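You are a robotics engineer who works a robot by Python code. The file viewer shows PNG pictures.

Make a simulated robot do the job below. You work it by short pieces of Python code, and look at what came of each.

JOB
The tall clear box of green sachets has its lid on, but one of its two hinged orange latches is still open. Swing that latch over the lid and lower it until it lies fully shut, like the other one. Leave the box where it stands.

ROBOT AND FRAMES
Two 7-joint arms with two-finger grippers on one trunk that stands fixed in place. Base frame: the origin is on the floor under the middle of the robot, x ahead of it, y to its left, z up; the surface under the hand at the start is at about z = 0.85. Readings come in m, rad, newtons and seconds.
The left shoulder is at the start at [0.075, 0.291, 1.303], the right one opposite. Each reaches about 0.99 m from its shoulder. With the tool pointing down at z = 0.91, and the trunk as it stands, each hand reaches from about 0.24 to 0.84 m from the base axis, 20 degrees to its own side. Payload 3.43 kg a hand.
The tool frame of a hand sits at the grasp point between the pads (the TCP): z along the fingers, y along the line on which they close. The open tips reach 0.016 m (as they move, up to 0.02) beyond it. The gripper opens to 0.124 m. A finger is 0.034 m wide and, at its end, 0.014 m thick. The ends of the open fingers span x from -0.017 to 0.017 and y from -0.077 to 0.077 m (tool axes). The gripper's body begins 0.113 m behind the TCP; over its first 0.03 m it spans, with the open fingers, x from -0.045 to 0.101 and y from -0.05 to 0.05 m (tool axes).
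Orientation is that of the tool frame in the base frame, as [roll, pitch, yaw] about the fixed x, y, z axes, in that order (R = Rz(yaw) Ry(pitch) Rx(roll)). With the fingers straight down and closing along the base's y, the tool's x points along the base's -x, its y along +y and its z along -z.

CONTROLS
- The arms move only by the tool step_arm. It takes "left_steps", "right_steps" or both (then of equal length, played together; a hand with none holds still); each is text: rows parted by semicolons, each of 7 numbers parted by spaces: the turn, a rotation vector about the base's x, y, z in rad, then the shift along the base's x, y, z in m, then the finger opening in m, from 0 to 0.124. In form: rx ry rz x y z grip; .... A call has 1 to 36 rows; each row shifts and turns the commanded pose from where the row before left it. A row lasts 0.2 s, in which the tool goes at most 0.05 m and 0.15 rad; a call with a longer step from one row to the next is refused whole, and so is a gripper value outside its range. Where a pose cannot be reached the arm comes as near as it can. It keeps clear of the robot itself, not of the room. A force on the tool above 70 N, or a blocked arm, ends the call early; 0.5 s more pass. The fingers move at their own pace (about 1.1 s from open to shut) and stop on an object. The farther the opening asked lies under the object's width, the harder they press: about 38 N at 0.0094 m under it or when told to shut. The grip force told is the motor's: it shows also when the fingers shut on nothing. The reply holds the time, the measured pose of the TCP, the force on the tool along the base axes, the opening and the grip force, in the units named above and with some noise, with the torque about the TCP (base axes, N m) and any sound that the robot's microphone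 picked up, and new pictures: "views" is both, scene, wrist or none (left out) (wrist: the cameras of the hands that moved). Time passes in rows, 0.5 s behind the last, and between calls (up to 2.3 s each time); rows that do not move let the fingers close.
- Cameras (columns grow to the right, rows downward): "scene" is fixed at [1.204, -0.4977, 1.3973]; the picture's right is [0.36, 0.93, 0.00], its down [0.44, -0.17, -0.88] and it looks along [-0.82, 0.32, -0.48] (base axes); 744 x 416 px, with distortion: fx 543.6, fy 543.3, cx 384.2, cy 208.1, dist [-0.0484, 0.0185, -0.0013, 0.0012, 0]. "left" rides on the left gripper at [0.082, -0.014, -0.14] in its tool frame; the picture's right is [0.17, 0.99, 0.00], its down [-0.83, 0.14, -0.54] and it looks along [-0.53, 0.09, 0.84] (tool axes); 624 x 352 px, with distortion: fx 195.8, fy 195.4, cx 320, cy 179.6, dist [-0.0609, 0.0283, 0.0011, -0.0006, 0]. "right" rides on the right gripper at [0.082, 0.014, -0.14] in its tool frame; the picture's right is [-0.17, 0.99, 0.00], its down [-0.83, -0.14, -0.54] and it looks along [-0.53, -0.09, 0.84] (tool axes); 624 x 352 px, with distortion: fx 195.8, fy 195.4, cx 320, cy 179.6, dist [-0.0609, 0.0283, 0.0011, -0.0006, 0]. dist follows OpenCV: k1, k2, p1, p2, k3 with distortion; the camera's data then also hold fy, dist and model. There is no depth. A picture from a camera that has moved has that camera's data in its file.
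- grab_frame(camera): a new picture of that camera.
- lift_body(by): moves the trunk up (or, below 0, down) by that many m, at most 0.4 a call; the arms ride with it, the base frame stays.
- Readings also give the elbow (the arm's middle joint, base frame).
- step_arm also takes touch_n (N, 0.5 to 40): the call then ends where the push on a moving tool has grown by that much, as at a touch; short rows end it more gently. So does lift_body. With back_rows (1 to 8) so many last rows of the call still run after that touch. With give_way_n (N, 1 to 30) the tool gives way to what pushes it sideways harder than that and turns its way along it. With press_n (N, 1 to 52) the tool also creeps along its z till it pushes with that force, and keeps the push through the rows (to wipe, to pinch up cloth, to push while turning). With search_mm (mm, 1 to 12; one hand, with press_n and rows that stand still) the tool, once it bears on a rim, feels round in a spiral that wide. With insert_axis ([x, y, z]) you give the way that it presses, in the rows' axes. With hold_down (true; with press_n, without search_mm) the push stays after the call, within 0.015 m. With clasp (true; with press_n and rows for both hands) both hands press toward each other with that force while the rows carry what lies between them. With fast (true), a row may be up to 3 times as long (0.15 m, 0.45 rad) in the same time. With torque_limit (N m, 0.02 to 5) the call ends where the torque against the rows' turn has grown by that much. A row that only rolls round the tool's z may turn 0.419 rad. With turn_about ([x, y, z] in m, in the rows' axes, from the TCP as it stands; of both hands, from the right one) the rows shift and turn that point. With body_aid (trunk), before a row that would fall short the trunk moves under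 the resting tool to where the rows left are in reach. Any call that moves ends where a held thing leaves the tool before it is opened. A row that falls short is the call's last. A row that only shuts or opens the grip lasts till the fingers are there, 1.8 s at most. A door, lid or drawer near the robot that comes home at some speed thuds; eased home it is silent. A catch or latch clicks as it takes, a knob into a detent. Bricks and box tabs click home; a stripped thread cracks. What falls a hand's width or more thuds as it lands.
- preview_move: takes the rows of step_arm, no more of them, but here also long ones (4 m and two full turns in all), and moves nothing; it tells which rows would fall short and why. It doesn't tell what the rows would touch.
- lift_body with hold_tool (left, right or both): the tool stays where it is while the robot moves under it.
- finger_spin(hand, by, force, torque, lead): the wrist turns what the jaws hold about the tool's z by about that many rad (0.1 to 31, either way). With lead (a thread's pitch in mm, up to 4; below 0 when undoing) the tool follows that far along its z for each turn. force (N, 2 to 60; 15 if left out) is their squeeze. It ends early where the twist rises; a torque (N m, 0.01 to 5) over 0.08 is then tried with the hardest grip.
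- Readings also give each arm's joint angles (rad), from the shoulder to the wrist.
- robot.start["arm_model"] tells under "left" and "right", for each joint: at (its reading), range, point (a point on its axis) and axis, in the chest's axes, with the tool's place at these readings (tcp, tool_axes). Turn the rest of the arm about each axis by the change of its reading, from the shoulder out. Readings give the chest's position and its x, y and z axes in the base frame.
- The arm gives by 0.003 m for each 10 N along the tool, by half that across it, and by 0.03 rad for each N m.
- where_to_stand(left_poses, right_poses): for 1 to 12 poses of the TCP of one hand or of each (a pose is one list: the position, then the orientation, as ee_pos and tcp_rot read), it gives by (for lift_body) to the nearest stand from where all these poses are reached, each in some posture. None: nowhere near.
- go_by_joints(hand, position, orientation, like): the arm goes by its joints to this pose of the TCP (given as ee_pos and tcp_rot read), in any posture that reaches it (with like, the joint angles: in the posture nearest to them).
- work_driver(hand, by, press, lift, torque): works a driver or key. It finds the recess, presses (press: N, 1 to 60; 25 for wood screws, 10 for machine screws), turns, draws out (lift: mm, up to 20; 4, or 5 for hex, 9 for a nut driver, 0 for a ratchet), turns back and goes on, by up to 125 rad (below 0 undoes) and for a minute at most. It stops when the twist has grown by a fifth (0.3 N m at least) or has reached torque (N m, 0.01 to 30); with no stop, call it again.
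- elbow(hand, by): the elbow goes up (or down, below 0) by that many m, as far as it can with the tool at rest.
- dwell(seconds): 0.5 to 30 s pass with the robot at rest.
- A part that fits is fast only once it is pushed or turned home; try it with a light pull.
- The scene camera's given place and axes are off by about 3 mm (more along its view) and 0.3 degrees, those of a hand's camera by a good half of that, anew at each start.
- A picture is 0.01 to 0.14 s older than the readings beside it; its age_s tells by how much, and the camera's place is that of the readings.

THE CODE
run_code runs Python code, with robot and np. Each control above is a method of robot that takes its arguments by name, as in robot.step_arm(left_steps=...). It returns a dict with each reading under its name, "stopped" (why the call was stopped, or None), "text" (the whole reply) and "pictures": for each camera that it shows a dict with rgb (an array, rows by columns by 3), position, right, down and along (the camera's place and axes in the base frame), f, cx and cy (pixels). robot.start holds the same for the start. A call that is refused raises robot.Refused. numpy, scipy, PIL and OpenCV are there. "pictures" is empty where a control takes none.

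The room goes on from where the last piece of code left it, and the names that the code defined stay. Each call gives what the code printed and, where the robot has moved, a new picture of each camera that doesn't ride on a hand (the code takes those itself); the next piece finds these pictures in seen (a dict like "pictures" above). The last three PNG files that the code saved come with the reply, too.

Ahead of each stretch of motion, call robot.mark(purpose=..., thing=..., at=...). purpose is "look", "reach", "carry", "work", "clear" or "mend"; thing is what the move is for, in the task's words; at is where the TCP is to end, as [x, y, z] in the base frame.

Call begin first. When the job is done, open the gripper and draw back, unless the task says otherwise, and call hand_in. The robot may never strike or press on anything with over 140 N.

Request:
begin()

```text
The code runs in /workdir/runs/start0.
time_s: 0.0
left_ee_pos: [0.5127, 0.0238, 1.2108]
left_tcp_rot: [-3.139, 0.0, -3.137]
left_wrist_force: [0.9, 0.4, -1.1]
left_ft_torque: [-0.02, 0.02, 0.02]
left_width: 0.124
left_grip_force: 0.0
left_joint angles: [2.96, -0.007, -2.171, 1.66, -0.871, 0.866, -3.011]
left_elbow: [0.3214, 0.2585, 1.5958]
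right_ee_pos: [0.4586, -0.4288, 1.2063]
right_tcp_rot: [-3.141, -0.001, -3.141]
right_wrist_force: [0.6, 0.3, 0.4]
right_ft_torque: [-0.02, -0.01, -0.01]
right_width: 0.1243
right_grip_force: 0.1
right_joint angles: [0.098, 2.321, 0.592, 2.005, -1.323, 0.656, 2.454]
right_elbow: [0.1996, -0.5598, 1.5486]
trunk travel left (down, up): [-0.458, 0.133]
chest position: [0.0567, 0.0005, 1.3108]
chest axes: [[0.892, 0.0002, -0.4521], [-0.0002, 1.0, 0.0], [0.4521, 0.0001, 0.892]]
at 0 s; pictures: scene
```

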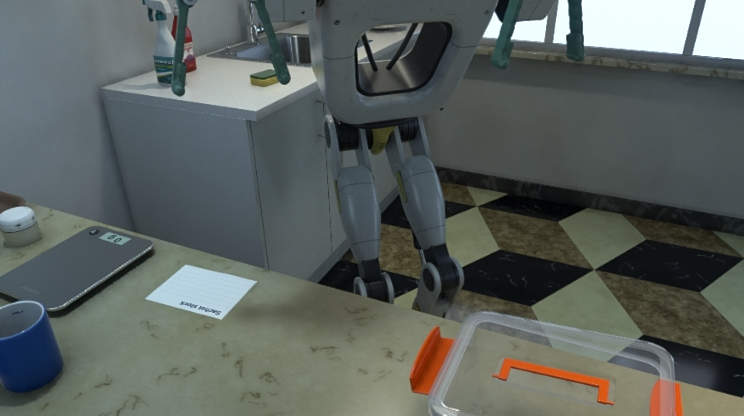

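```python
from PIL import Image
import cv2
print(robot.start.keys())
P={}
for c in ['scene','left','right']:
    r=robot.grab_frame(camera=c)
    p=r['pictures'][c]; P[c]=p
    print(c,{k:v for k,v in p.items() if k!='rgb'})
    im=Image.fromarray(p['rgb']); im=im.resize((im.width*2,im.height*2),Image.LANCZOS); im.save(c+'0.png')
print(robot.start['arm_model'])
```

```text
dict_keys(['stopped', 'text', 'time_s', 'left_ee_pos', 'left_tcp_rot', 'left_wrist_force', 'left_ft_torque', 'left_width', 'left_grip_force', 'left_joint angles', 'left_elbow', 'right_ee_pos', 'right_tcp_rot', 'right_wrist_force', 'right_ft_torque', 'right_width', 'right_grip_force', 'right_joint angles', 'right_elbow', 'trunk travel left (down, up)', 'chest position', 'chest axes', 'pictures', 'arm_model'])
scene {'position': array([ 1.204 , -0.4977,  1.3973]), 'right': array([0.364 , 0.9314, 0.    ]), 'down': array([ 0.4447, -0.1738, -0.8787]), 'along': array([-0.8184,  0.3199, -0.4774]), 'f': 543.6, 'cx': 384.2, 'cy': 208.1, 'fy': 543.3, 'dist': array([-0.0484,  0.0185, -0.0013,  0.0012,  0.    ]), 'model': 'radial', 'age_s': 0.074}
left {'position': array([0.4294, 0.0104, 1.3514]), 'right': array([-0.1702,  0.9855, -0.0017]), 'down': array([0.8295, 0.1442, 0.5395]), 'along': array([ 0.532 ,  0.0903, -0.8419]), 'f': 195.8, 'cx': 320.0, 'cy': 179.6, 'fy': 195.4, 'dist': array([-0.0609,  0.0283,  0.0011, -0.0006,  0.    ]), 'model': 'radial', 'age_s': 0.027}
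right {'position': array([ 0.3753, -0.4155,  1.3464]), 'right': array([ 1.653e-01,  9.862e-01, -8.000e-04]), 'down': array([ 0.8305, -0.1388,  0.5395]), 'along': array([ 0.532 , -0.0898, -0.842 ]), 'f': 195.8, 'cx': 320.0, 'cy': 179.6, 'fy': 195.4, 'dist': array([-0.0609,  0.0283,  0.0011, -0.0006,  0.    ]), 'model': 'radial', 'age_s': 0.054}
{'left': {'at': [2.96008, -0.00698, -2.17119, 1.65894, -0.87005, 0.86516, -3.00999], 'range': [[-1.15192, 2.96706], [-0.40143, 2.56563], [-2.56563, 2.56563], [0.03491, 2.51327], [-1.46608, 1.46608], [-2.00713, 2.00713], [-3.00197, 3.00197]], 'point': [[0.02, 0.216, 0.0], [0.02, 0.291, 0.0], [0.0408, 0.2902, 0.1135], [0.1073, 0.2618, 0.375], [0.2622, 0.0334, 0.3528], [0.3398, 0.0256, 0.3339], [0.3647, 0.0254, 0.2849]], 'axis': [[0.0, -1.0, 0.0], [-0.9836, 0.0, 0.1806], [-0.1806, 0.007, -0.9835], [0.8123, 0.5649, -0.1451], [-0.2287, 0.0797, -0.9702], [0.1136, 0.992, 0.0547], [-0.4529, 0.0027, 0.8916]], 'slides': [False, False, False, False, False, False, False], 'tcp': [0.4507, 0.0249, 0.1155], 'tool_axes': [[-0.8916, -0.0052, -0.4529], [-0.0034, 1.0, -0.0048], [0.4529, -0.0027, -0.8916]]}, 'right': {'at': [0.09826, 2.32059, 0.59202, 2.00521, -1.32244, 0.65555, 2.45323], 'range': [[-1.15192, 2.96706], [-0.40143, 2.56563], [-2.56563, 2.56563], [0.03491, 2.51327], [-1.46608, 1.46608], [-2.00713, 2.00713], [-3.00197, 3.00197]], 'point': [[0.02, -0.2161, 0.0], [0.02, -0.291, 0.0], [0.0123, -0.3755, 0.0783], [0.0195, -0.5604, 0.2766], [0.2319, -0.397, 0.3462], [0.2943, -0.4281, 0.3065], [0.3192, -0.4281, 0.2575]], 'axis': [[0.0, -1.0, 0.0], [-0.9952, 0.0, -0.0981], [-0.0669, -0.7318, 0.6782], [-0.615, 0.5655, 0.5496], [0.27, -0.5038, 0.8205], [0.5669, 0.772, 0.2874], [0.4523, -0.0001, -0.8919]], 'slides': [False, False, False, False, False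, False, False], 'tcp': [0.4051, -0.4281, 0.088], 'tool_axes': [[-0.8919, 0.0005, -0.4523], [0.0005, 1.0, 0.0002], [0.4523, -0.0001, -0.8919]]}}
at 0 s; pictures: scene0.png, left0.png, right0.png
```

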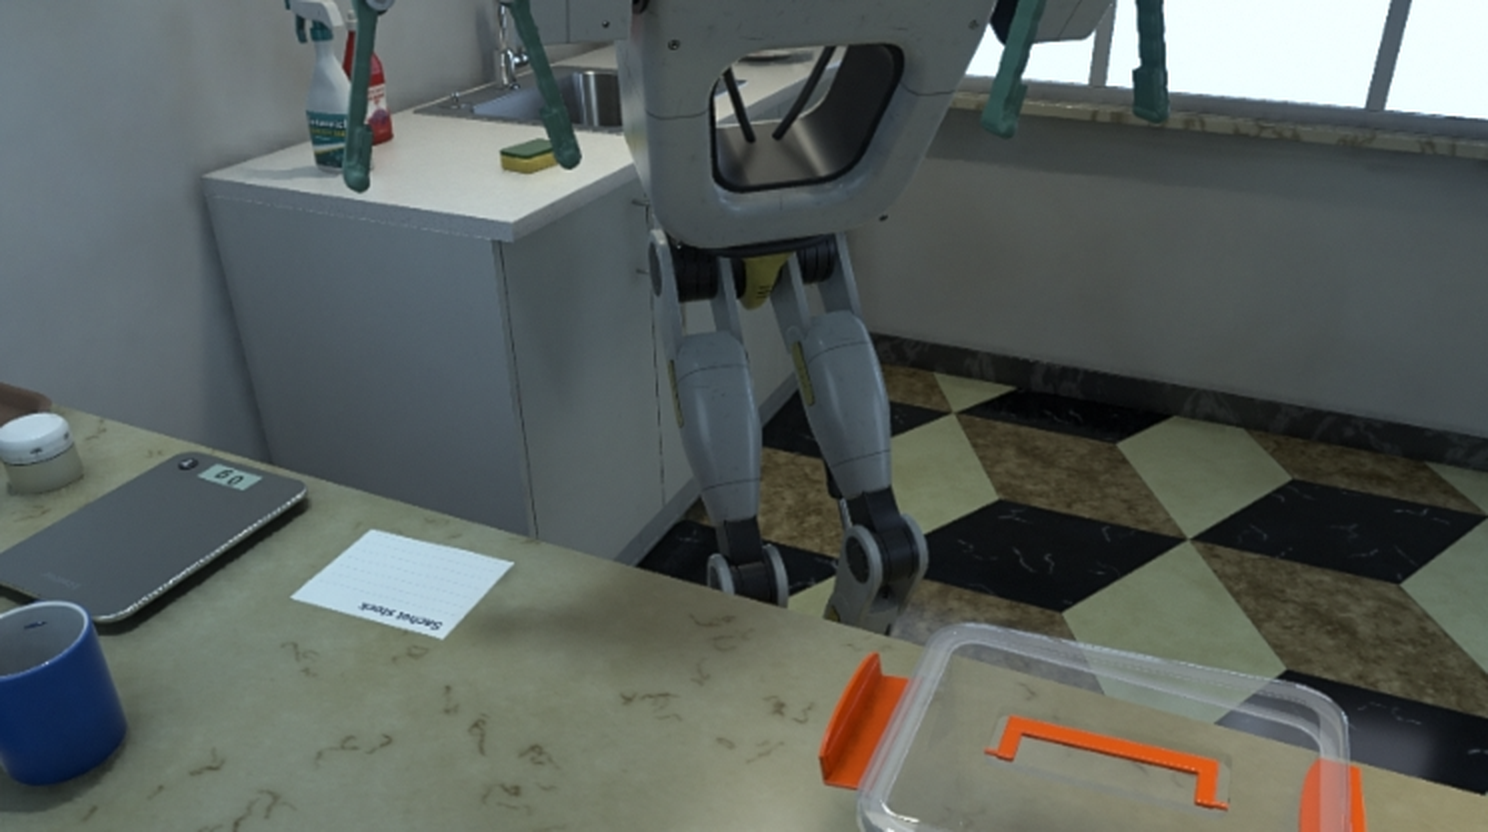

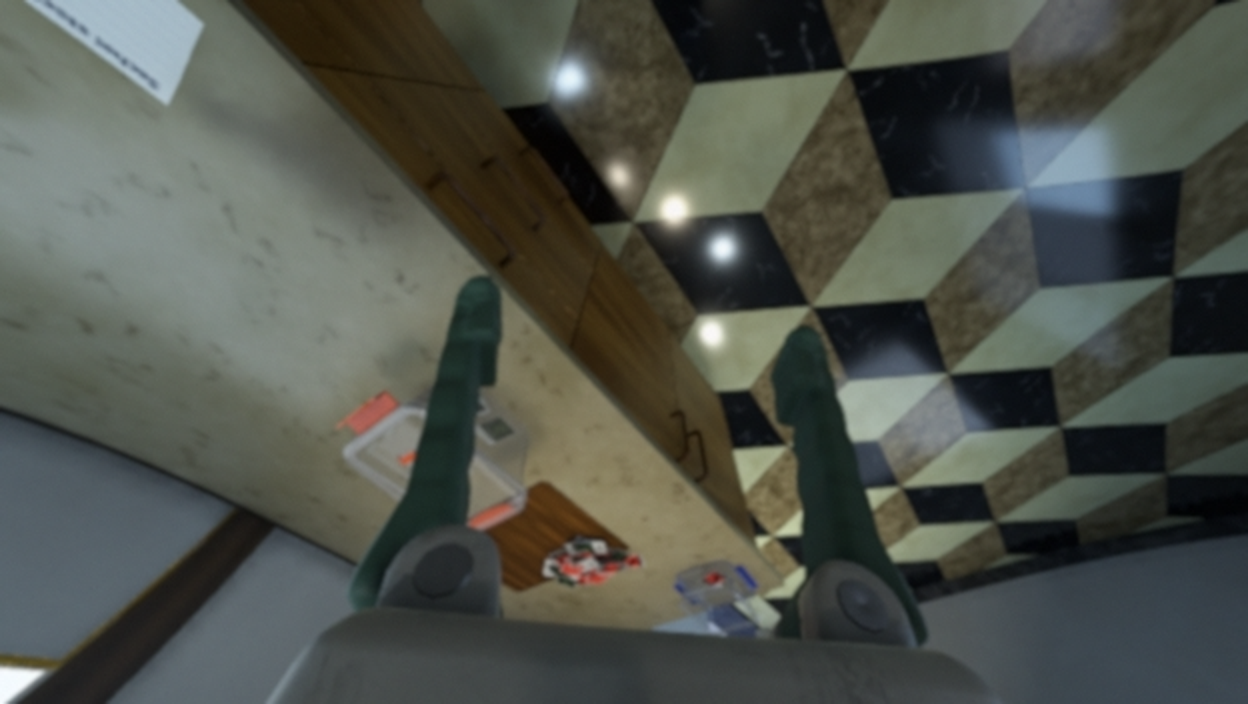

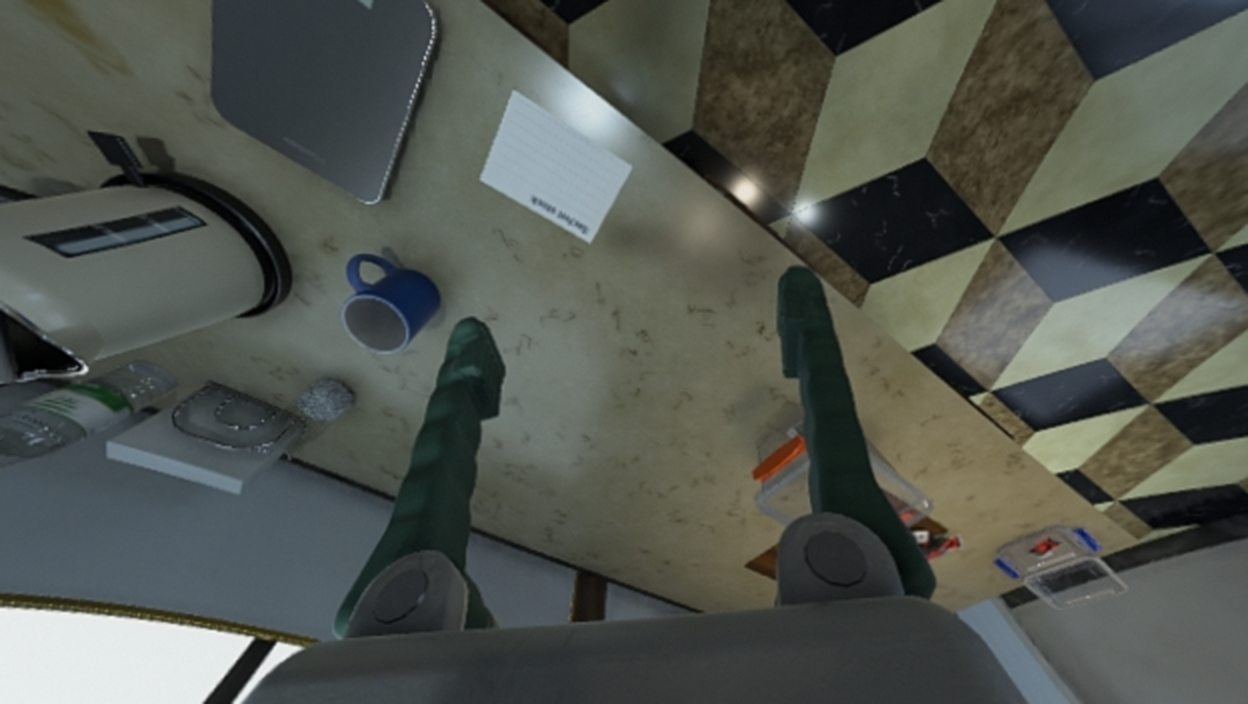

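```python
def crop(p,x0,y0,x1,y1,s,name,grid=10):
    im=cv2.resize(p['rgb'][y0:y1,x0:x1],None,fx=s,fy=s,interpolation=cv2.INTER_CUBIC).copy()
    for x in range((x0//grid+1)*grid,x1,grid):
        X=int((x-x0+0.5)*s); cv2.line(im,(X,0),(X,8),(255,255,0),1)
        if x%(2*grid)==0: cv2.putText(im,str(x),(X-12,20),0,0.4,(255,255,0),1)
    for y in range((y0//grid+1)*grid,y1,grid):
        Y=int((y-y0+0.5)*s); cv2.line(im,(0,Y),(8,Y),(255,255,0),1)
        cv2.putText(im,str(y),(10,Y+4),0,0.4,(255,255,0),1)
    Image.fromarray(im).save(name)
def KD(p): return np.array([[p['f'],0,p['cx']],[0,p['fy'],p['cy']],[0,0,1]]),np.array(p['dist'])
def ray(p,u,v):
    K,D=KD(p)
    x,y=cv2.undistortPoints(np.array([[[u,v]]],float),K,D)[0,0]
    d=x*p['right']+y*p['down']+p['along']; return d/np.linalg.norm(d)
def proj(p,X):
    K,D=KD(p); X=np.atleast_2d(X)-p['position']
    C=np.stack([X@p['right'],X@p['down'],X@p['along']],1)
    return cv2.projectPoints(C,np.zeros(3),np.zeros(3),K,D)[0][:,0]
def onz(p,u,v,z):
    d=ray(p,u,v); return p['position']+d*(z-p['position'][2])/d[2]
def tri(*obs):
    A=np.zeros((3,3));b=np.zeros(3)
    for p,u,v in obs:
        d=ray(p,u,v);M=np.eye(3)-np.outer(d,d);A+=M;b+=M@p['position']
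    X=np.linalg.solve(A,b)
    return X,[np.round(proj(p,X)[0]-[u,v],1) for p,u,v in obs]
crop(P['scene'],390,290,710,416,4,'a.png')
crop(P['left'],155,180,285,280,9,'b.png')
crop(P['right'],360,195,490,295,9,'c.png')
```

```text
at 0 s; pictures: a.png, b.png, c.png
```

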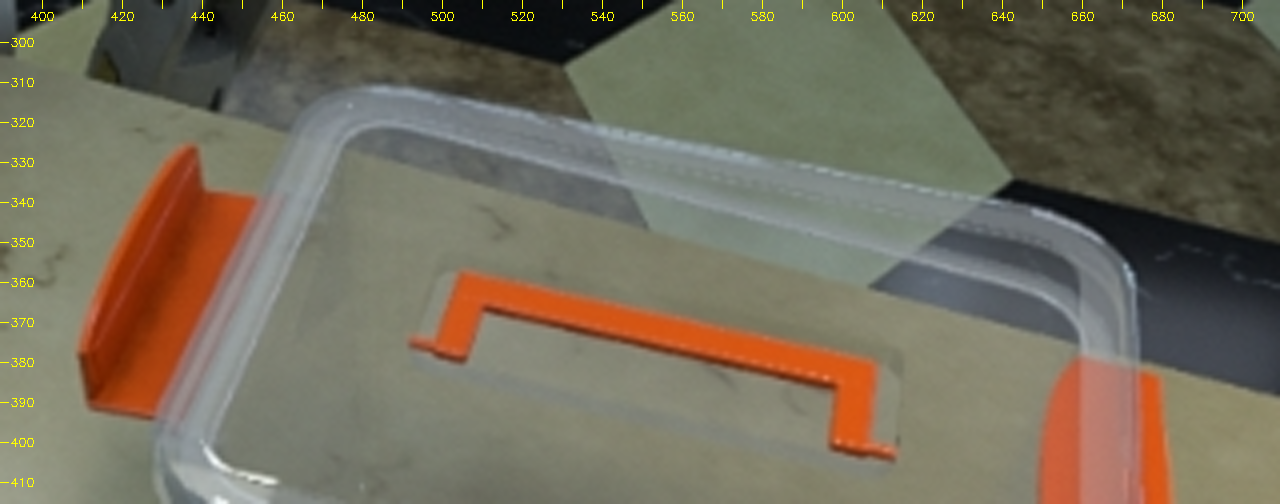

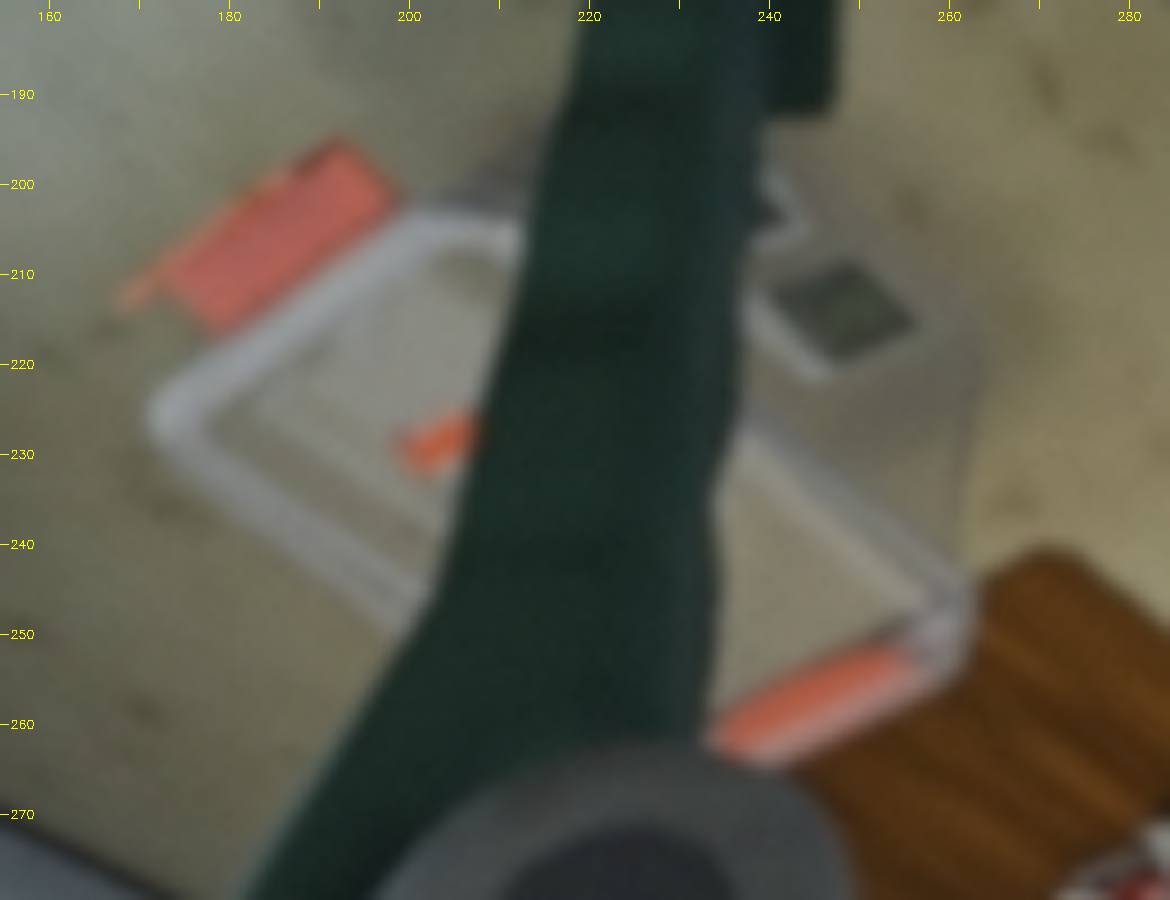

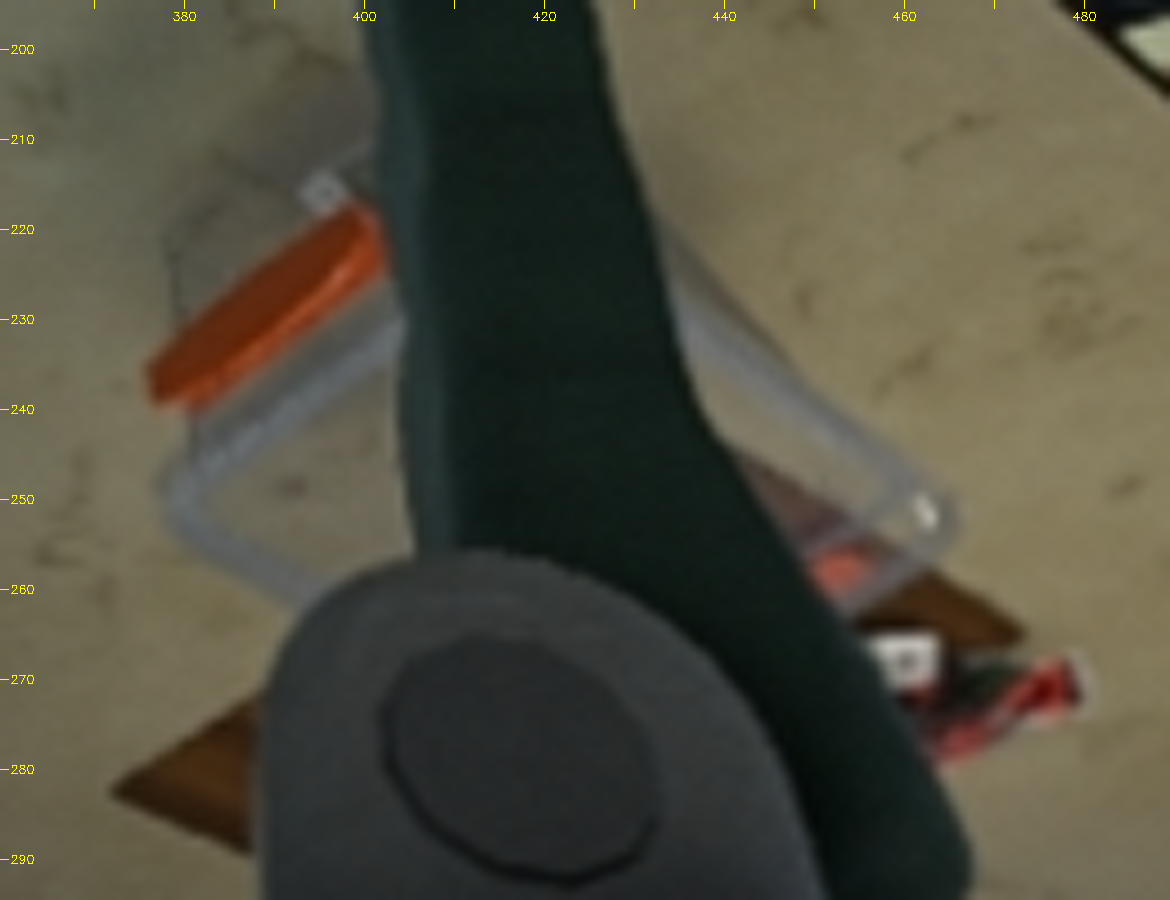

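```python
S,L,R=P['scene'],P['left'],P['right']
np.set_printoptions(precision=4,suppress=True)
print('bend near',tri((S,440,337.5),(L,192,195),(R,399,217)))
print('bend far',tri((S,411.5,391.5),(L,172.5,210),(R,376,235)))
print('tip far',tri((S,409.5,378),(L,167.5,214),(R,377,239)))
print('tip near',tri((S,437.5,326),(L,187,198)))
print('handle pin L',tri((S,492.5,375),(L,199,229)))
print('card',tri((S,221.5,319),(L,84,52),(R,295.5,121)), tri((S,257,281.5),(L,101.5,12.5),(R,316,84)))
crop(S,400,315,470,416,10,'a.png',5)
crop(S,630,340,700,416,12,'b.png',5)
```

```text
bend near (array([ 0.7766, -0.2624,  0.96  ]), [array([-1.4,  1.4]), array([-0.2, -0.6]), array([1.2, 0.7])])
bend far (array([ 0.839 , -0.3257,  0.9595]), [array([-1. ,  1.2]), array([-0.1, -0.9]), array([0.9, 0.9])])
tip far (array([ 0.8365, -0.327 ,  0.9771]), [array([-0.7,  1.2]), array([-0.1, -1.2]), array([0.9, 1.1])])
tip near (array([ 0.7743, -0.2637,  0.9784]), [array([-0.1, -0. ]), array([0., 0.])])
handle pin L (array([ 0.8717, -0.2479,  0.9866]), [array([1.8, 0.1]), array([-0.6, -0.3])])
card (array([ 0.5066, -0.4976,  0.8481]), [array([-1.6,  0.6]), array([-1.3, -1.5]), array([1.4, 0.6])]) (array([ 0.4295, -0.43  ,  0.8488]), [array([-1.9,  0.7]), array([-1.4, -1.8]), array([1.8, 0.7])])
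at 0 s; pictures: a.png, b.png
```

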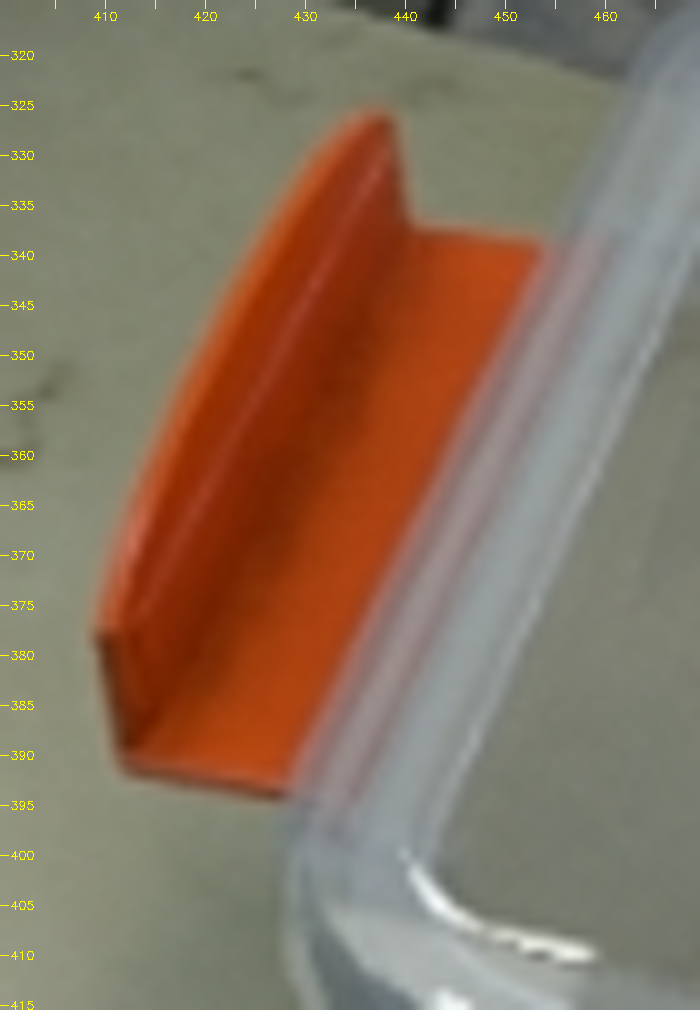

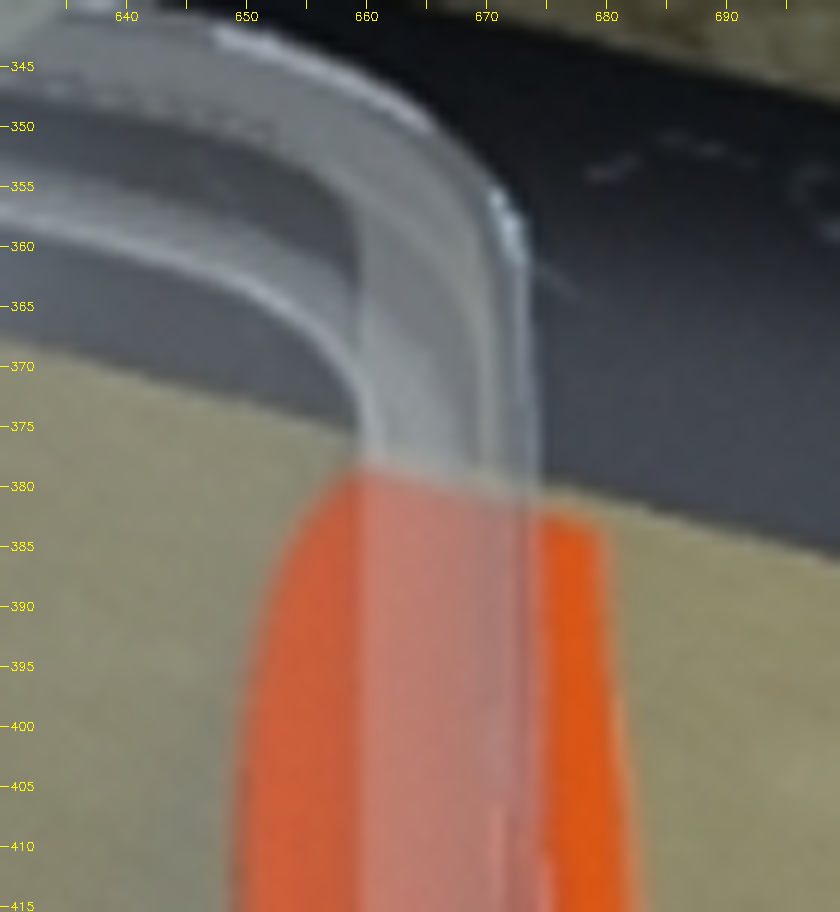

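```python
from scipy.spatial.transform import Rotation as Rot
# average several scene frames to lower the grain
def avg(c,n=6):
    ps=[robot.grab_frame(camera=c)['pictures'][c] for _ in range(n)]
    p=dict(ps[-1]); p['rgb']=np.mean([q['rgb'] for q in ps],0).round().astype(np.uint8); return p
crop(S,155,0,315,105,7,'a.png')
crop(S,470,0,610,80,8,'b.png')
A=onz(S,440.5,337.3,0.96);B=onz(S,411.5,391.5,0.96)
w=(B-A)/np.linalg.norm(B-A); u=np.array([-w[1],w[0],0]); Z=np.array([0,0,1.]); C0=(A+B)/2
print(A,B,w,u,C0,np.linalg.norm(B-A))
def loc(X): d=np.array(X)-C0; return np.array([d@u,d@w,X[2]])
def onw(p,uu,vv,w0):
    d=ray(p,uu,vv); t=(w0-(p['position']-C0)@w)/(d@w); return p['position']+d*t
hw=np.linalg.norm(B-A)/2
for n,px,w0 in [('hinge far',(434.5,395),hw),('hinge near',(460.5,339),-hw),('tip far',(409.3,377.5),hw),('tip near',(438.7,326),-hw),('closed outer near',(679.5,383.5),-hw),('closed tip near',(659.5,378.3),-hw)]:
    print(n,loc(onw(S,*px,w0)))
for z in (0.98,0.985,0.99):
    print(z)
    for n,px in [('pinL',(492.5,375)),('pinR',(613,403)),('hL',(504.5,357.5)),('hR',(608,380)),('lid edge L1',(454,339)),('lid edge L2',(428.5,394)),('lid edge R',(674,380)),('lid back',(560,323.5))]:
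        print('  ',n,loc(onz(S,*px,z)))
```

```text
[ 0.7748 -0.259   0.96  ] [ 0.8383 -0.3243  0.96  ] [ 0.6972 -0.7169  0.    ] [0.7169 0.6972 0.    ] [ 0.8066 -0.2916  0.96  ] 0.0910694094870742
hinge far [0.0251 0.0455 0.9662]
hinge near [ 0.024  -0.0455  0.9663]
tip far [-0.0029  0.0455  0.979 ]
tip near [-0.0031 -0.0455  0.9762]
closed outer near [ 0.2494 -0.0455  0.9902]
closed tip near [ 0.231  -0.0455  0.9898]
0.98
   pinL [0.0743 0.008  0.98  ]
   pinR [ 0.1916 -0.0034  0.98  ]
   hL [ 0.0796 -0.022   0.98  ]
   hR [ 0.1845 -0.0331  0.98  ]
   lid edge L1 [ 0.0211 -0.0276  0.98  ]
   lid edge L2 [0.023  0.0589 0.98  ]
   lid edge R [ 0.247  -0.0603  0.98  ]
   lid back [ 0.1255 -0.1029  0.98  ]
0.985
   pinL [0.0751 0.013  0.985 ]
   pinR [0.191  0.0017 0.985 ]
   hL [ 0.0803 -0.0167  0.985 ]
   hR [ 0.1839 -0.0276  0.985 ]
   lid edge L1 [ 0.0226 -0.0222  0.985 ]
   lid edge L2 [0.0244 0.0633 0.985 ]
   lid edge R [ 0.2457 -0.0545  0.985 ]
   lid back [ 0.1256 -0.0966  0.985 ]
0.99
   pinL [0.0759 0.018  0.99  ]
   pinR [0.1904 0.0068 0.99  ]
   hL [ 0.0811 -0.0113  0.99  ]
   hR [ 0.1834 -0.0221  0.99  ]
   lid edge L1 [ 0.024  -0.0167  0.99  ]
   lid edge L2 [0.0258 0.0677 0.99  ]
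   lid edge R [ 0.2444 -0.0487  0.99  ]
   lid back [ 0.1258 -0.0903  0.99  ]
at 0 s; pictures: a.png, b.png
```

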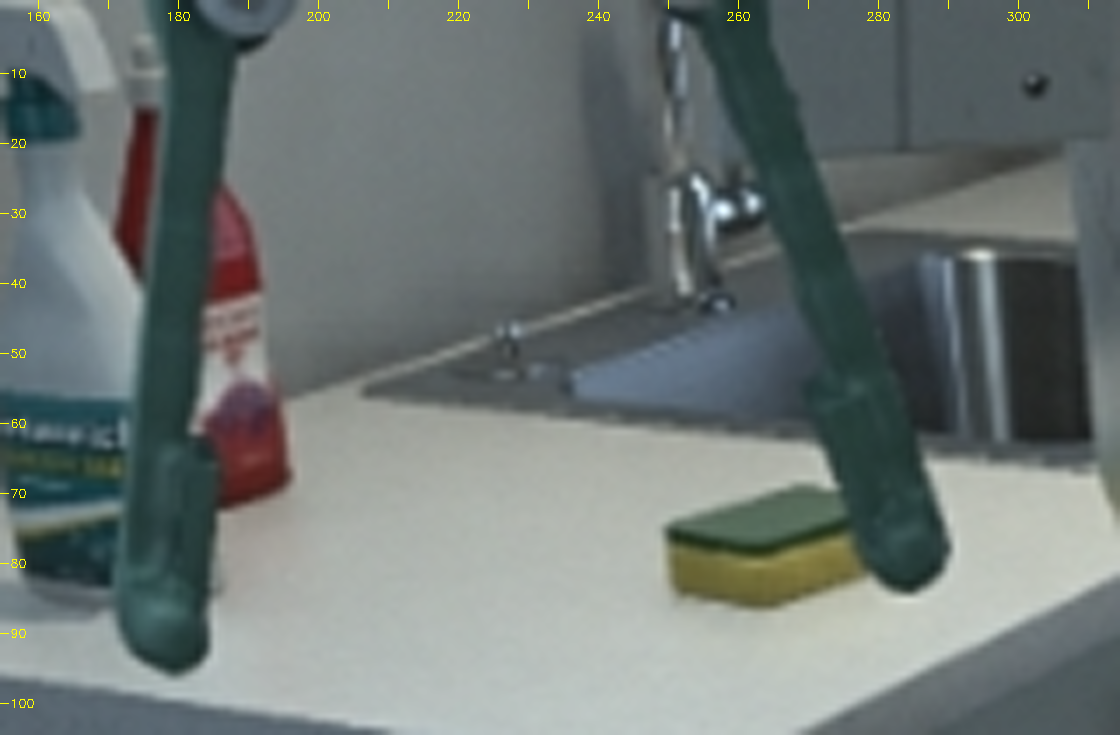

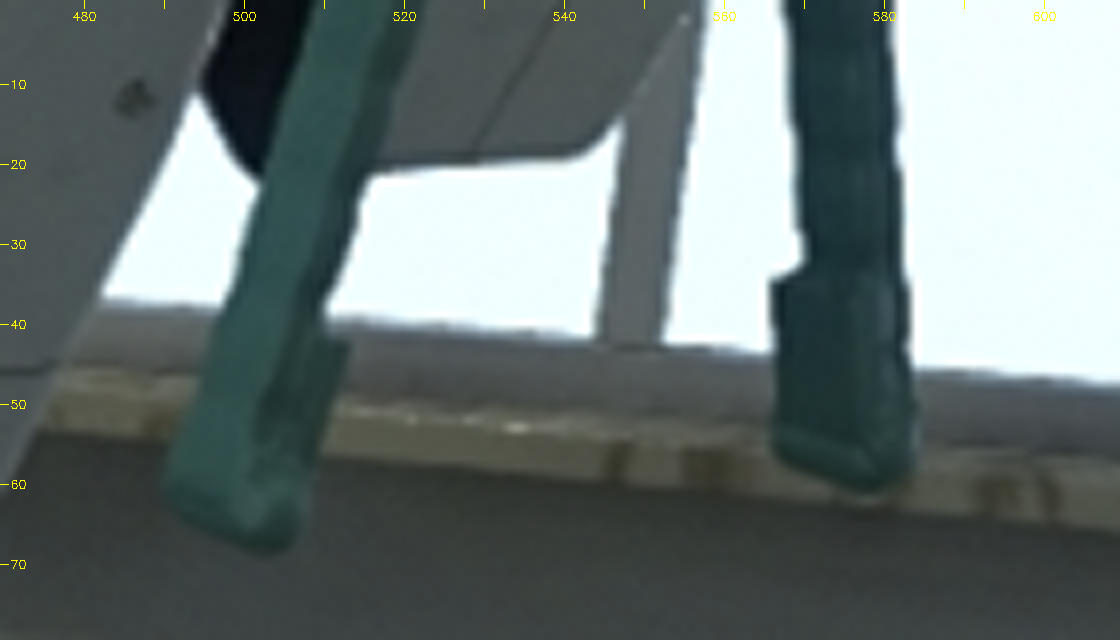

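```python
def rect(p,z,ur=(-0.04,0.29),wr=(-0.12,0.12),s=2000):
    U,W=np.meshgrid(np.arange(ur[0],ur[1],1/s),np.arange(wr[0],wr[1],1/s))
    X=C0[None,:]*[1,1,0]+U.reshape(-1,1)*u+W.reshape(-1,1)*w+z*Z
    px=proj(p,X).astype(np.float32).reshape(U.shape+(2,))
    im=cv2.remap(p['rgb'],px[...,0],px[...,1],cv2.INTER_CUBIC).copy()
    for a in np.arange(-0.1,0.3,0.05):
        for b in np.arange(-0.1,0.12,0.05):
            cv2.drawMarker(im,(int(round((a-ur[0])*s)),int(round((b-wr[0])*s))),(0,255,255),0,7,1)
    return im
ims=[rect(p,0.985) for p in (S,L,R)]
bl=(ims[0]*0.5+ims[1]*0.5).astype(np.uint8)
Image.fromarray(np.vstack([np.hstack(ims[:2]),np.hstack([ims[2],bl])])).save('a.png')
```

```text
at 0 s; pictures: a.png
```

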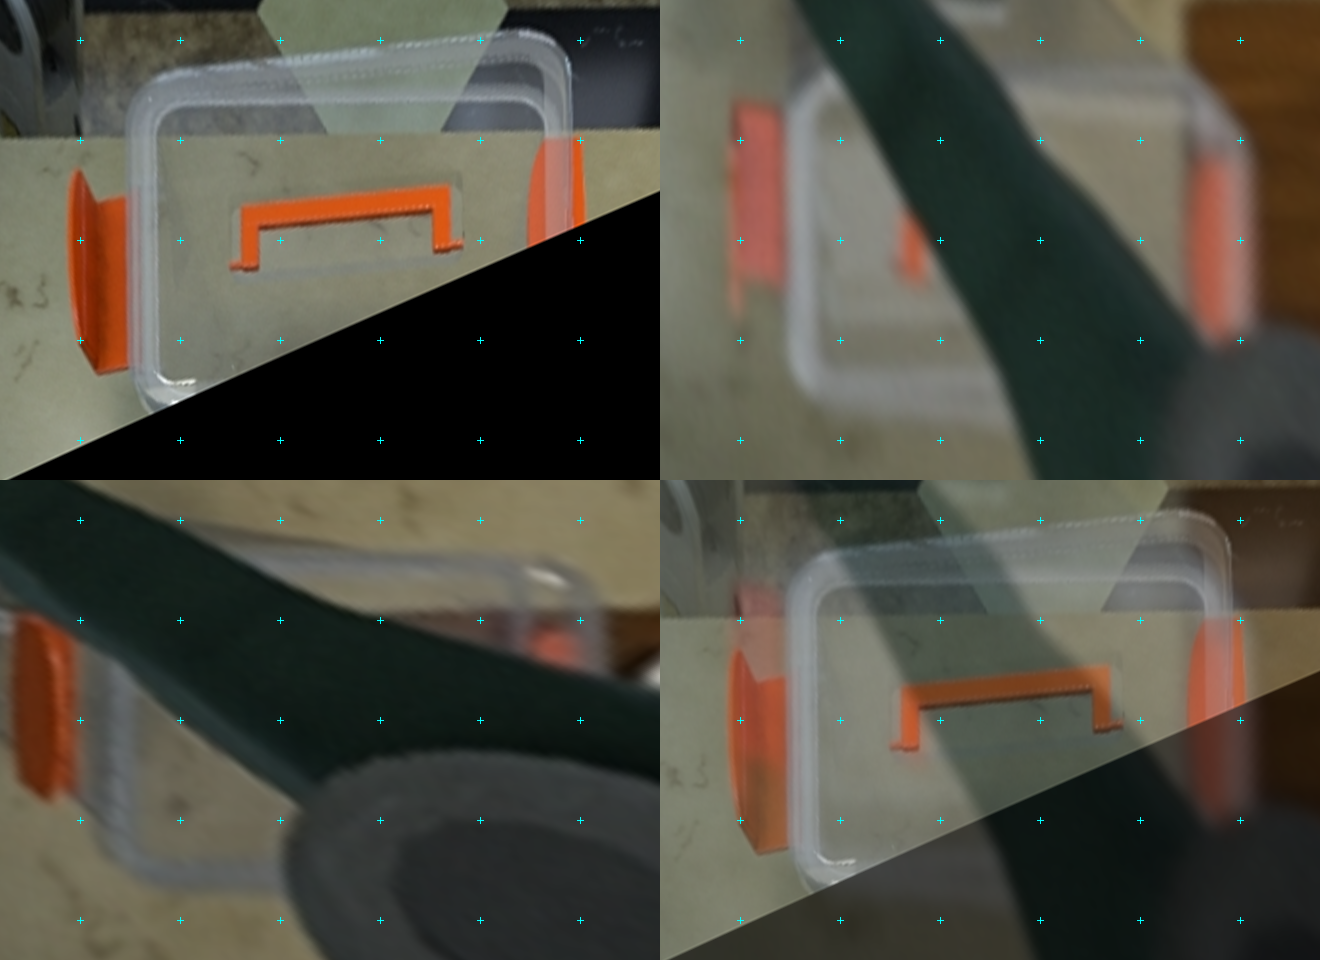

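```python
def W(a,b,z): return np.array([C0[0],C0[1],0])+a*u+b*w+z*Z
def Rtool(th):
    t=np.radians(th); z=np.sin(t)*u-np.cos(t)*Z; x=-w; y=np.cross(z,x)
    return Rot.from_matrix(np.stack([x,y,z],1))
def rows_from(poses,grip):
    out=[]
    for (p0,r0),(p1,r1) in zip(poses[:-1],poses[1:]):
        rv=(r1*r0.inv()).as_rotvec(); d=p1-p0
        out.append(' '.join('%.5f'%v for v in [*rv,*d,grip]))
    return '; '.join(out)
def line(p0,r0,p1,r1,n):
    rv=(r1*r0.inv()).as_rotvec(); ts=np.linspace(0,1,n+1); ss=ts*ts*(3-2*ts)
    return [(p0+(p1-p0)*s,Rot.from_rotvec(rv*s)*r0) for s in ss]
p0=np.array(robot.start['right_ee_pos']); r0=Rot.from_euler('xyz',robot.start['right_tcp_rot'])
pre=W(-0.024,0,0.942); rpre=Rtool(50)
path=line(p0,r0,pre,rpre,15)
full=path+[(W(-0.01,0,0.975),Rtool(45)),(W(0.005,0,0.99),Rtool(35)),(W(0.035,0,1.012),Rtool(30))]
print(robot.preview_move(right_steps=rows_from(full,0.0))['text'])
print(robot.where_to_stand(right_poses=[[*p,*r.as_euler('xyz')] for p,r in full[-4:]])['text'])
Sa=avg('scene',8)
crop(Sa,560,310,700,416,9,'a.png')
```

```text
right hand would fall short: row 15, 18 (row 15: joint 1, 7 at its end (1 is at the shoulder); short by 0.006 m and 0.017 rad; another posture of the arm reaches the last pose; with body_aid the robot looks for a place from which the rows are in reach)
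by: -0.2
at 0 s; pictures: scene, a.png
```

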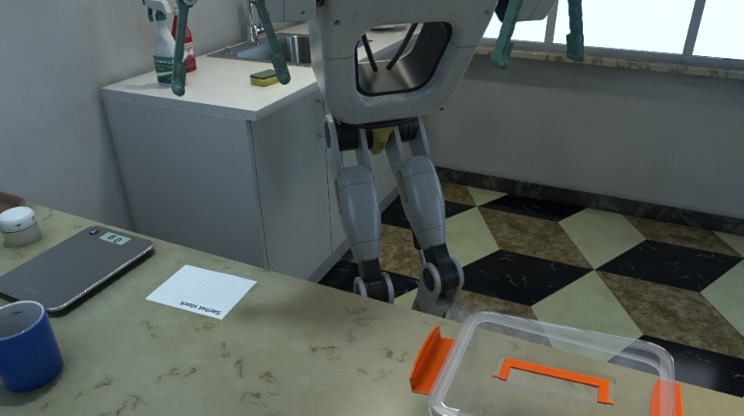

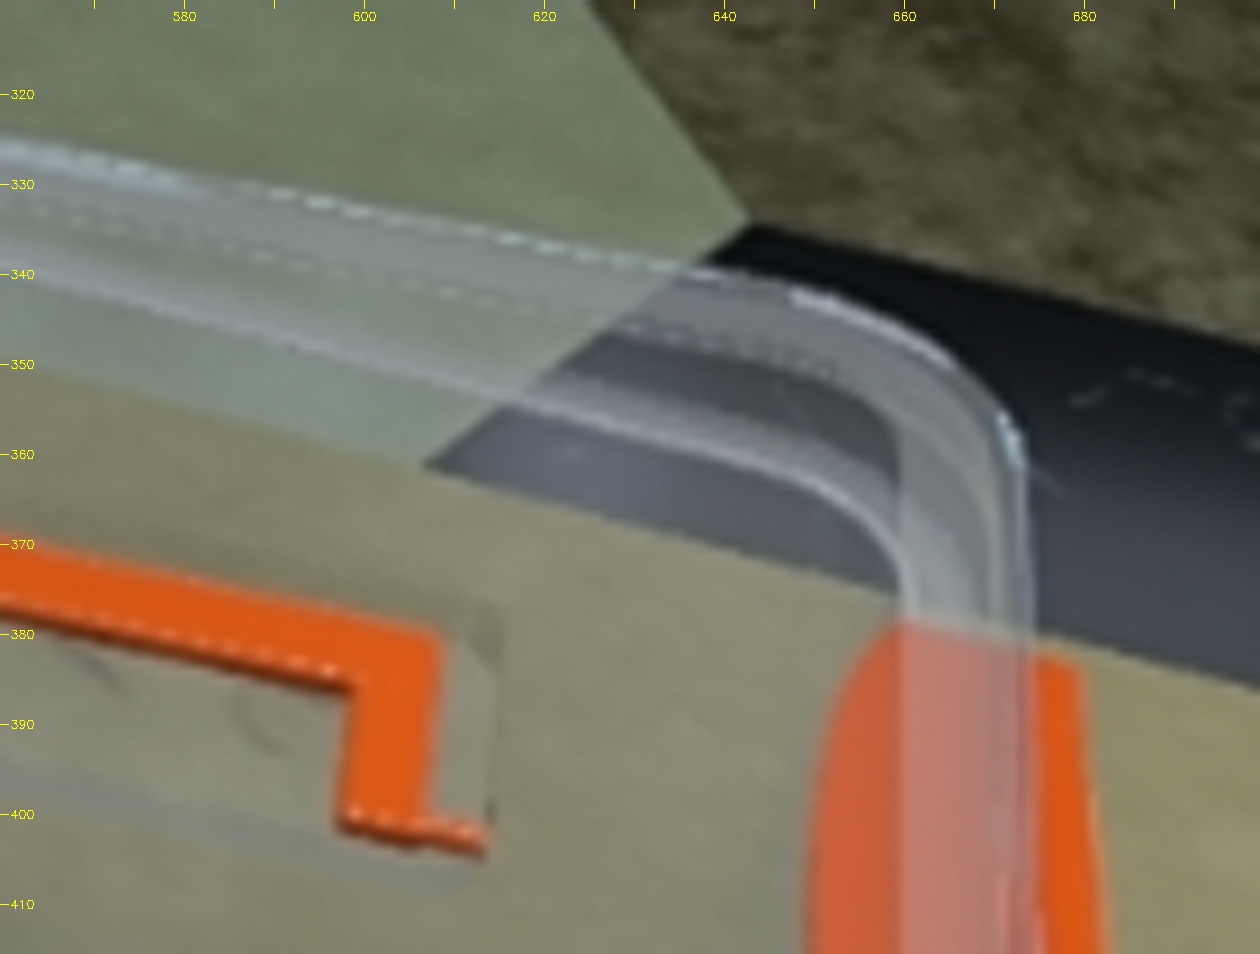

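```python
def Rtool(th,roll=0):
    t=np.radians(th); z=np.sin(t)*u-np.cos(t)*Z; x=-w; y=np.cross(z,x)
    return Rot.from_matrix(np.stack([x,y,z],1))*Rot.from_euler('z',roll,degrees=True)
for roll in (0,-90,-180):
  for th0,th1 in ((60,50),(50,45),(50,35),(45,25)):
    path=line(p0,r0,pre,Rtool(th0,roll),24)
    full=path+[(W(-0.01,0,0.975),Rtool(th0,roll)),(W(0.005,0,0.99),Rtool((th0+th1)/2,roll)),(W(0.035,0,1.012),Rtool(th1,roll))]
    print(roll,th0,th1,robot.preview_move(right_steps=rows_from(full,0.0))['text'][:260])
    print('    ',robot.where_to_stand(right_poses=[[*p,*r.as_euler('xyz')] for p,r in full[-4:]])['text'])
```

```text
0 60 50 right hand would fall short: row 21, 22, 23 (row 21: joint 1, 7 at its end (1 is at the shoulder); short by 0.005 m and 0.017 rad; another posture of the arm reaches the last pose; with body_aid the robot looks for a place from which the rows are in reach)
     by: -0.2
0 50 45 right hand would fall short: row 23 (row 23: joint 1, 7 at its end (1 is at the shoulder); short by 0.004 m and 0.017 rad; another posture of the arm reaches the last pose; with body_aid the robot looks for a place from which the rows are in reach)
     by: -0.2
0 50 35 right hand would fall short: row 23, 27 (row 23: joint 1, 7 at its end (1 is at the shoulder); short by 0.004 m and 0.017 rad; another posture of the arm reaches the last pose; with body_aid the robot looks for a place from which the rows are in reach)
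     by: -0.2
0 45 25 right hand would fall short: row 27 (row 27: joint 2, 7 at its end (1 is at the shoulder); short by 0.032 m and 0.14 rad; another posture of the arm reaches the last pose; with body_aid the robot looks for a place from which the rows are in reach)
     by: -0.2
-90 60 50 every row is in reach
     by: -0.2
-90 50 45 every row is in reach
     by: -0.2
-90 50 35 right hand would fall short: row 27 (row 27: joint 2 at its end (1 is at the shoulder); short by 0.01 m and 0.035 rad; another posture of the arm reaches the last pose; with body_aid the robot looks for a place from which the rows are in reach)
     by: -0.2
-90 45 25 right hand would fall short: row 27 (row 27: joint 2 at its end (1 is at the shoulder); short by 0.032 m and 0.157 rad; another posture of the arm reaches the last pose; with body_aid the robot looks for a place from which the rows are in reach)
     by: -0.2
-180 60 50 every row is in reach
     by: -0.2
-180 50 45 every row is in reach
     by: -0.2
-180 50 35 right hand would fall short: row 27 (row 27: joint 2 at its end (1 is at the shoulder); short by 0.011 m and 0.035 rad; another posture of the arm reaches the last pose; with body_aid the robot looks for a place from which the rows are in reach)
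     by: -0.2
-180 45 25 right hand would fall short: row 27 (row 27: joint 2 at its end (1 is at the shoulder); short by 0.032 m and 0.157 rad; another posture of the arm reaches the last pose; with body_aid the robot looks for a place from which the rows are in reach)
     by: -0.2
at 0 s; pictures: scene
```

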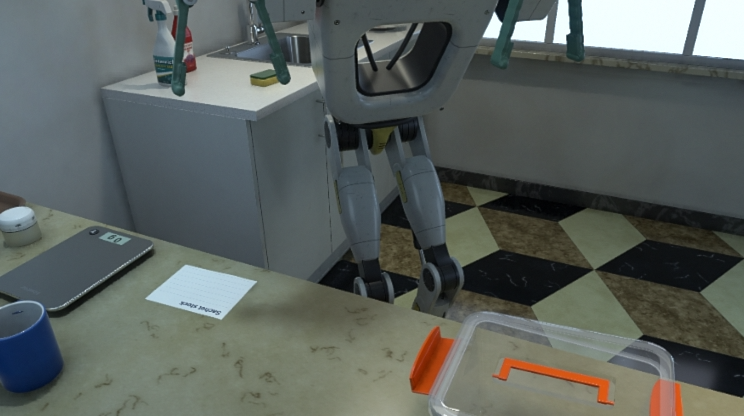

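```python
def line(p0,r0,p1,r1,n,ramp=3):
    rv=(r1*r0.inv()).as_rotvec()
    v=np.array([min(1,(i+0.7)/ramp,(n-i-0.3)/ramp) for i in range(n)]); ss=np.r_[0,np.cumsum(v)/v.sum()]
    return [(p0+(p1-p0)*s,Rot.from_rotvec(rv*s)*r0) for s in ss]
RT=lambda th:Rtool(th,-180)
path=line(p0,r0,pre,RT(50),20)
st=rows_from(path,0.0)
pv=robot.preview_move(right_steps=rows_from(path+[(W(0.0,0,0.99),RT(50)),(W(0.05,0,1.025),RT(48))],0.0))['text']; print(pv)
if 'every row' in pv:
    robot.mark(purpose='reach',thing='open orange latch',at=pre.tolist())
    r=robot.step_arm(right_steps=st,views='both'); print(r['text'])
    cmd=path[-1]
    R1=r['pictures']['right'];S1=r['pictures']['scene']
    crop(R1,0,0,624,352,2,'a.png',20)
    crop(S1,330,290,480,416,7,'b.png')
    print(loc(np.array(r['right_ee_pos'])))
```

```text
every row is in reach
time_s: 4.5
left_ee_pos: [0.5128, 0.024, 1.2109]
left_tcp_rot: [-3.139, 0.002, -3.137]
left_wrist_force: [-0.5, -0.3, 0.4]
left_ft_torque: [0.0, 0.02, 0.02]
left_width: 0.124
left_grip_force: 0.1
left_joint angles: [2.964, -0.007, -2.171, 1.658, -0.871, 0.867, -3.011]
left_elbow: [0.3253, 0.2627, 1.6006]
right_ee_pos: [0.7883, -0.3078, 0.9419]
right_tcp_rot: [-2.273, 0.002, -0.797]
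right_wrist_force: [0.5, -0.1, 1.0]
right_ft_torque: [-0.02, 0.0, -0.02]
right_width: 0.0
right_grip_force: 35.9
right_joint angles: [-0.922, 2.501, 0.543, 1.279, 0.215, 0.269, 0.267]
right_elbow: [0.3946, -0.508, 1.3296]
right joints allow a turn about the tool's z of: [2.967, -3.316]
trunk travel left (down, up): [-0.458, 0.133]
chest position: [0.0583, 0.0006, 1.3116]
chest axes: [[0.8913, 0.0, -0.4534], [0.0, 1.0, -0.0001], [0.4534, 0.0001, 0.8913]]
[-0.0244 -0.0011  0.9419]
at 4 s; pictures: scene, a.png, b.png
```

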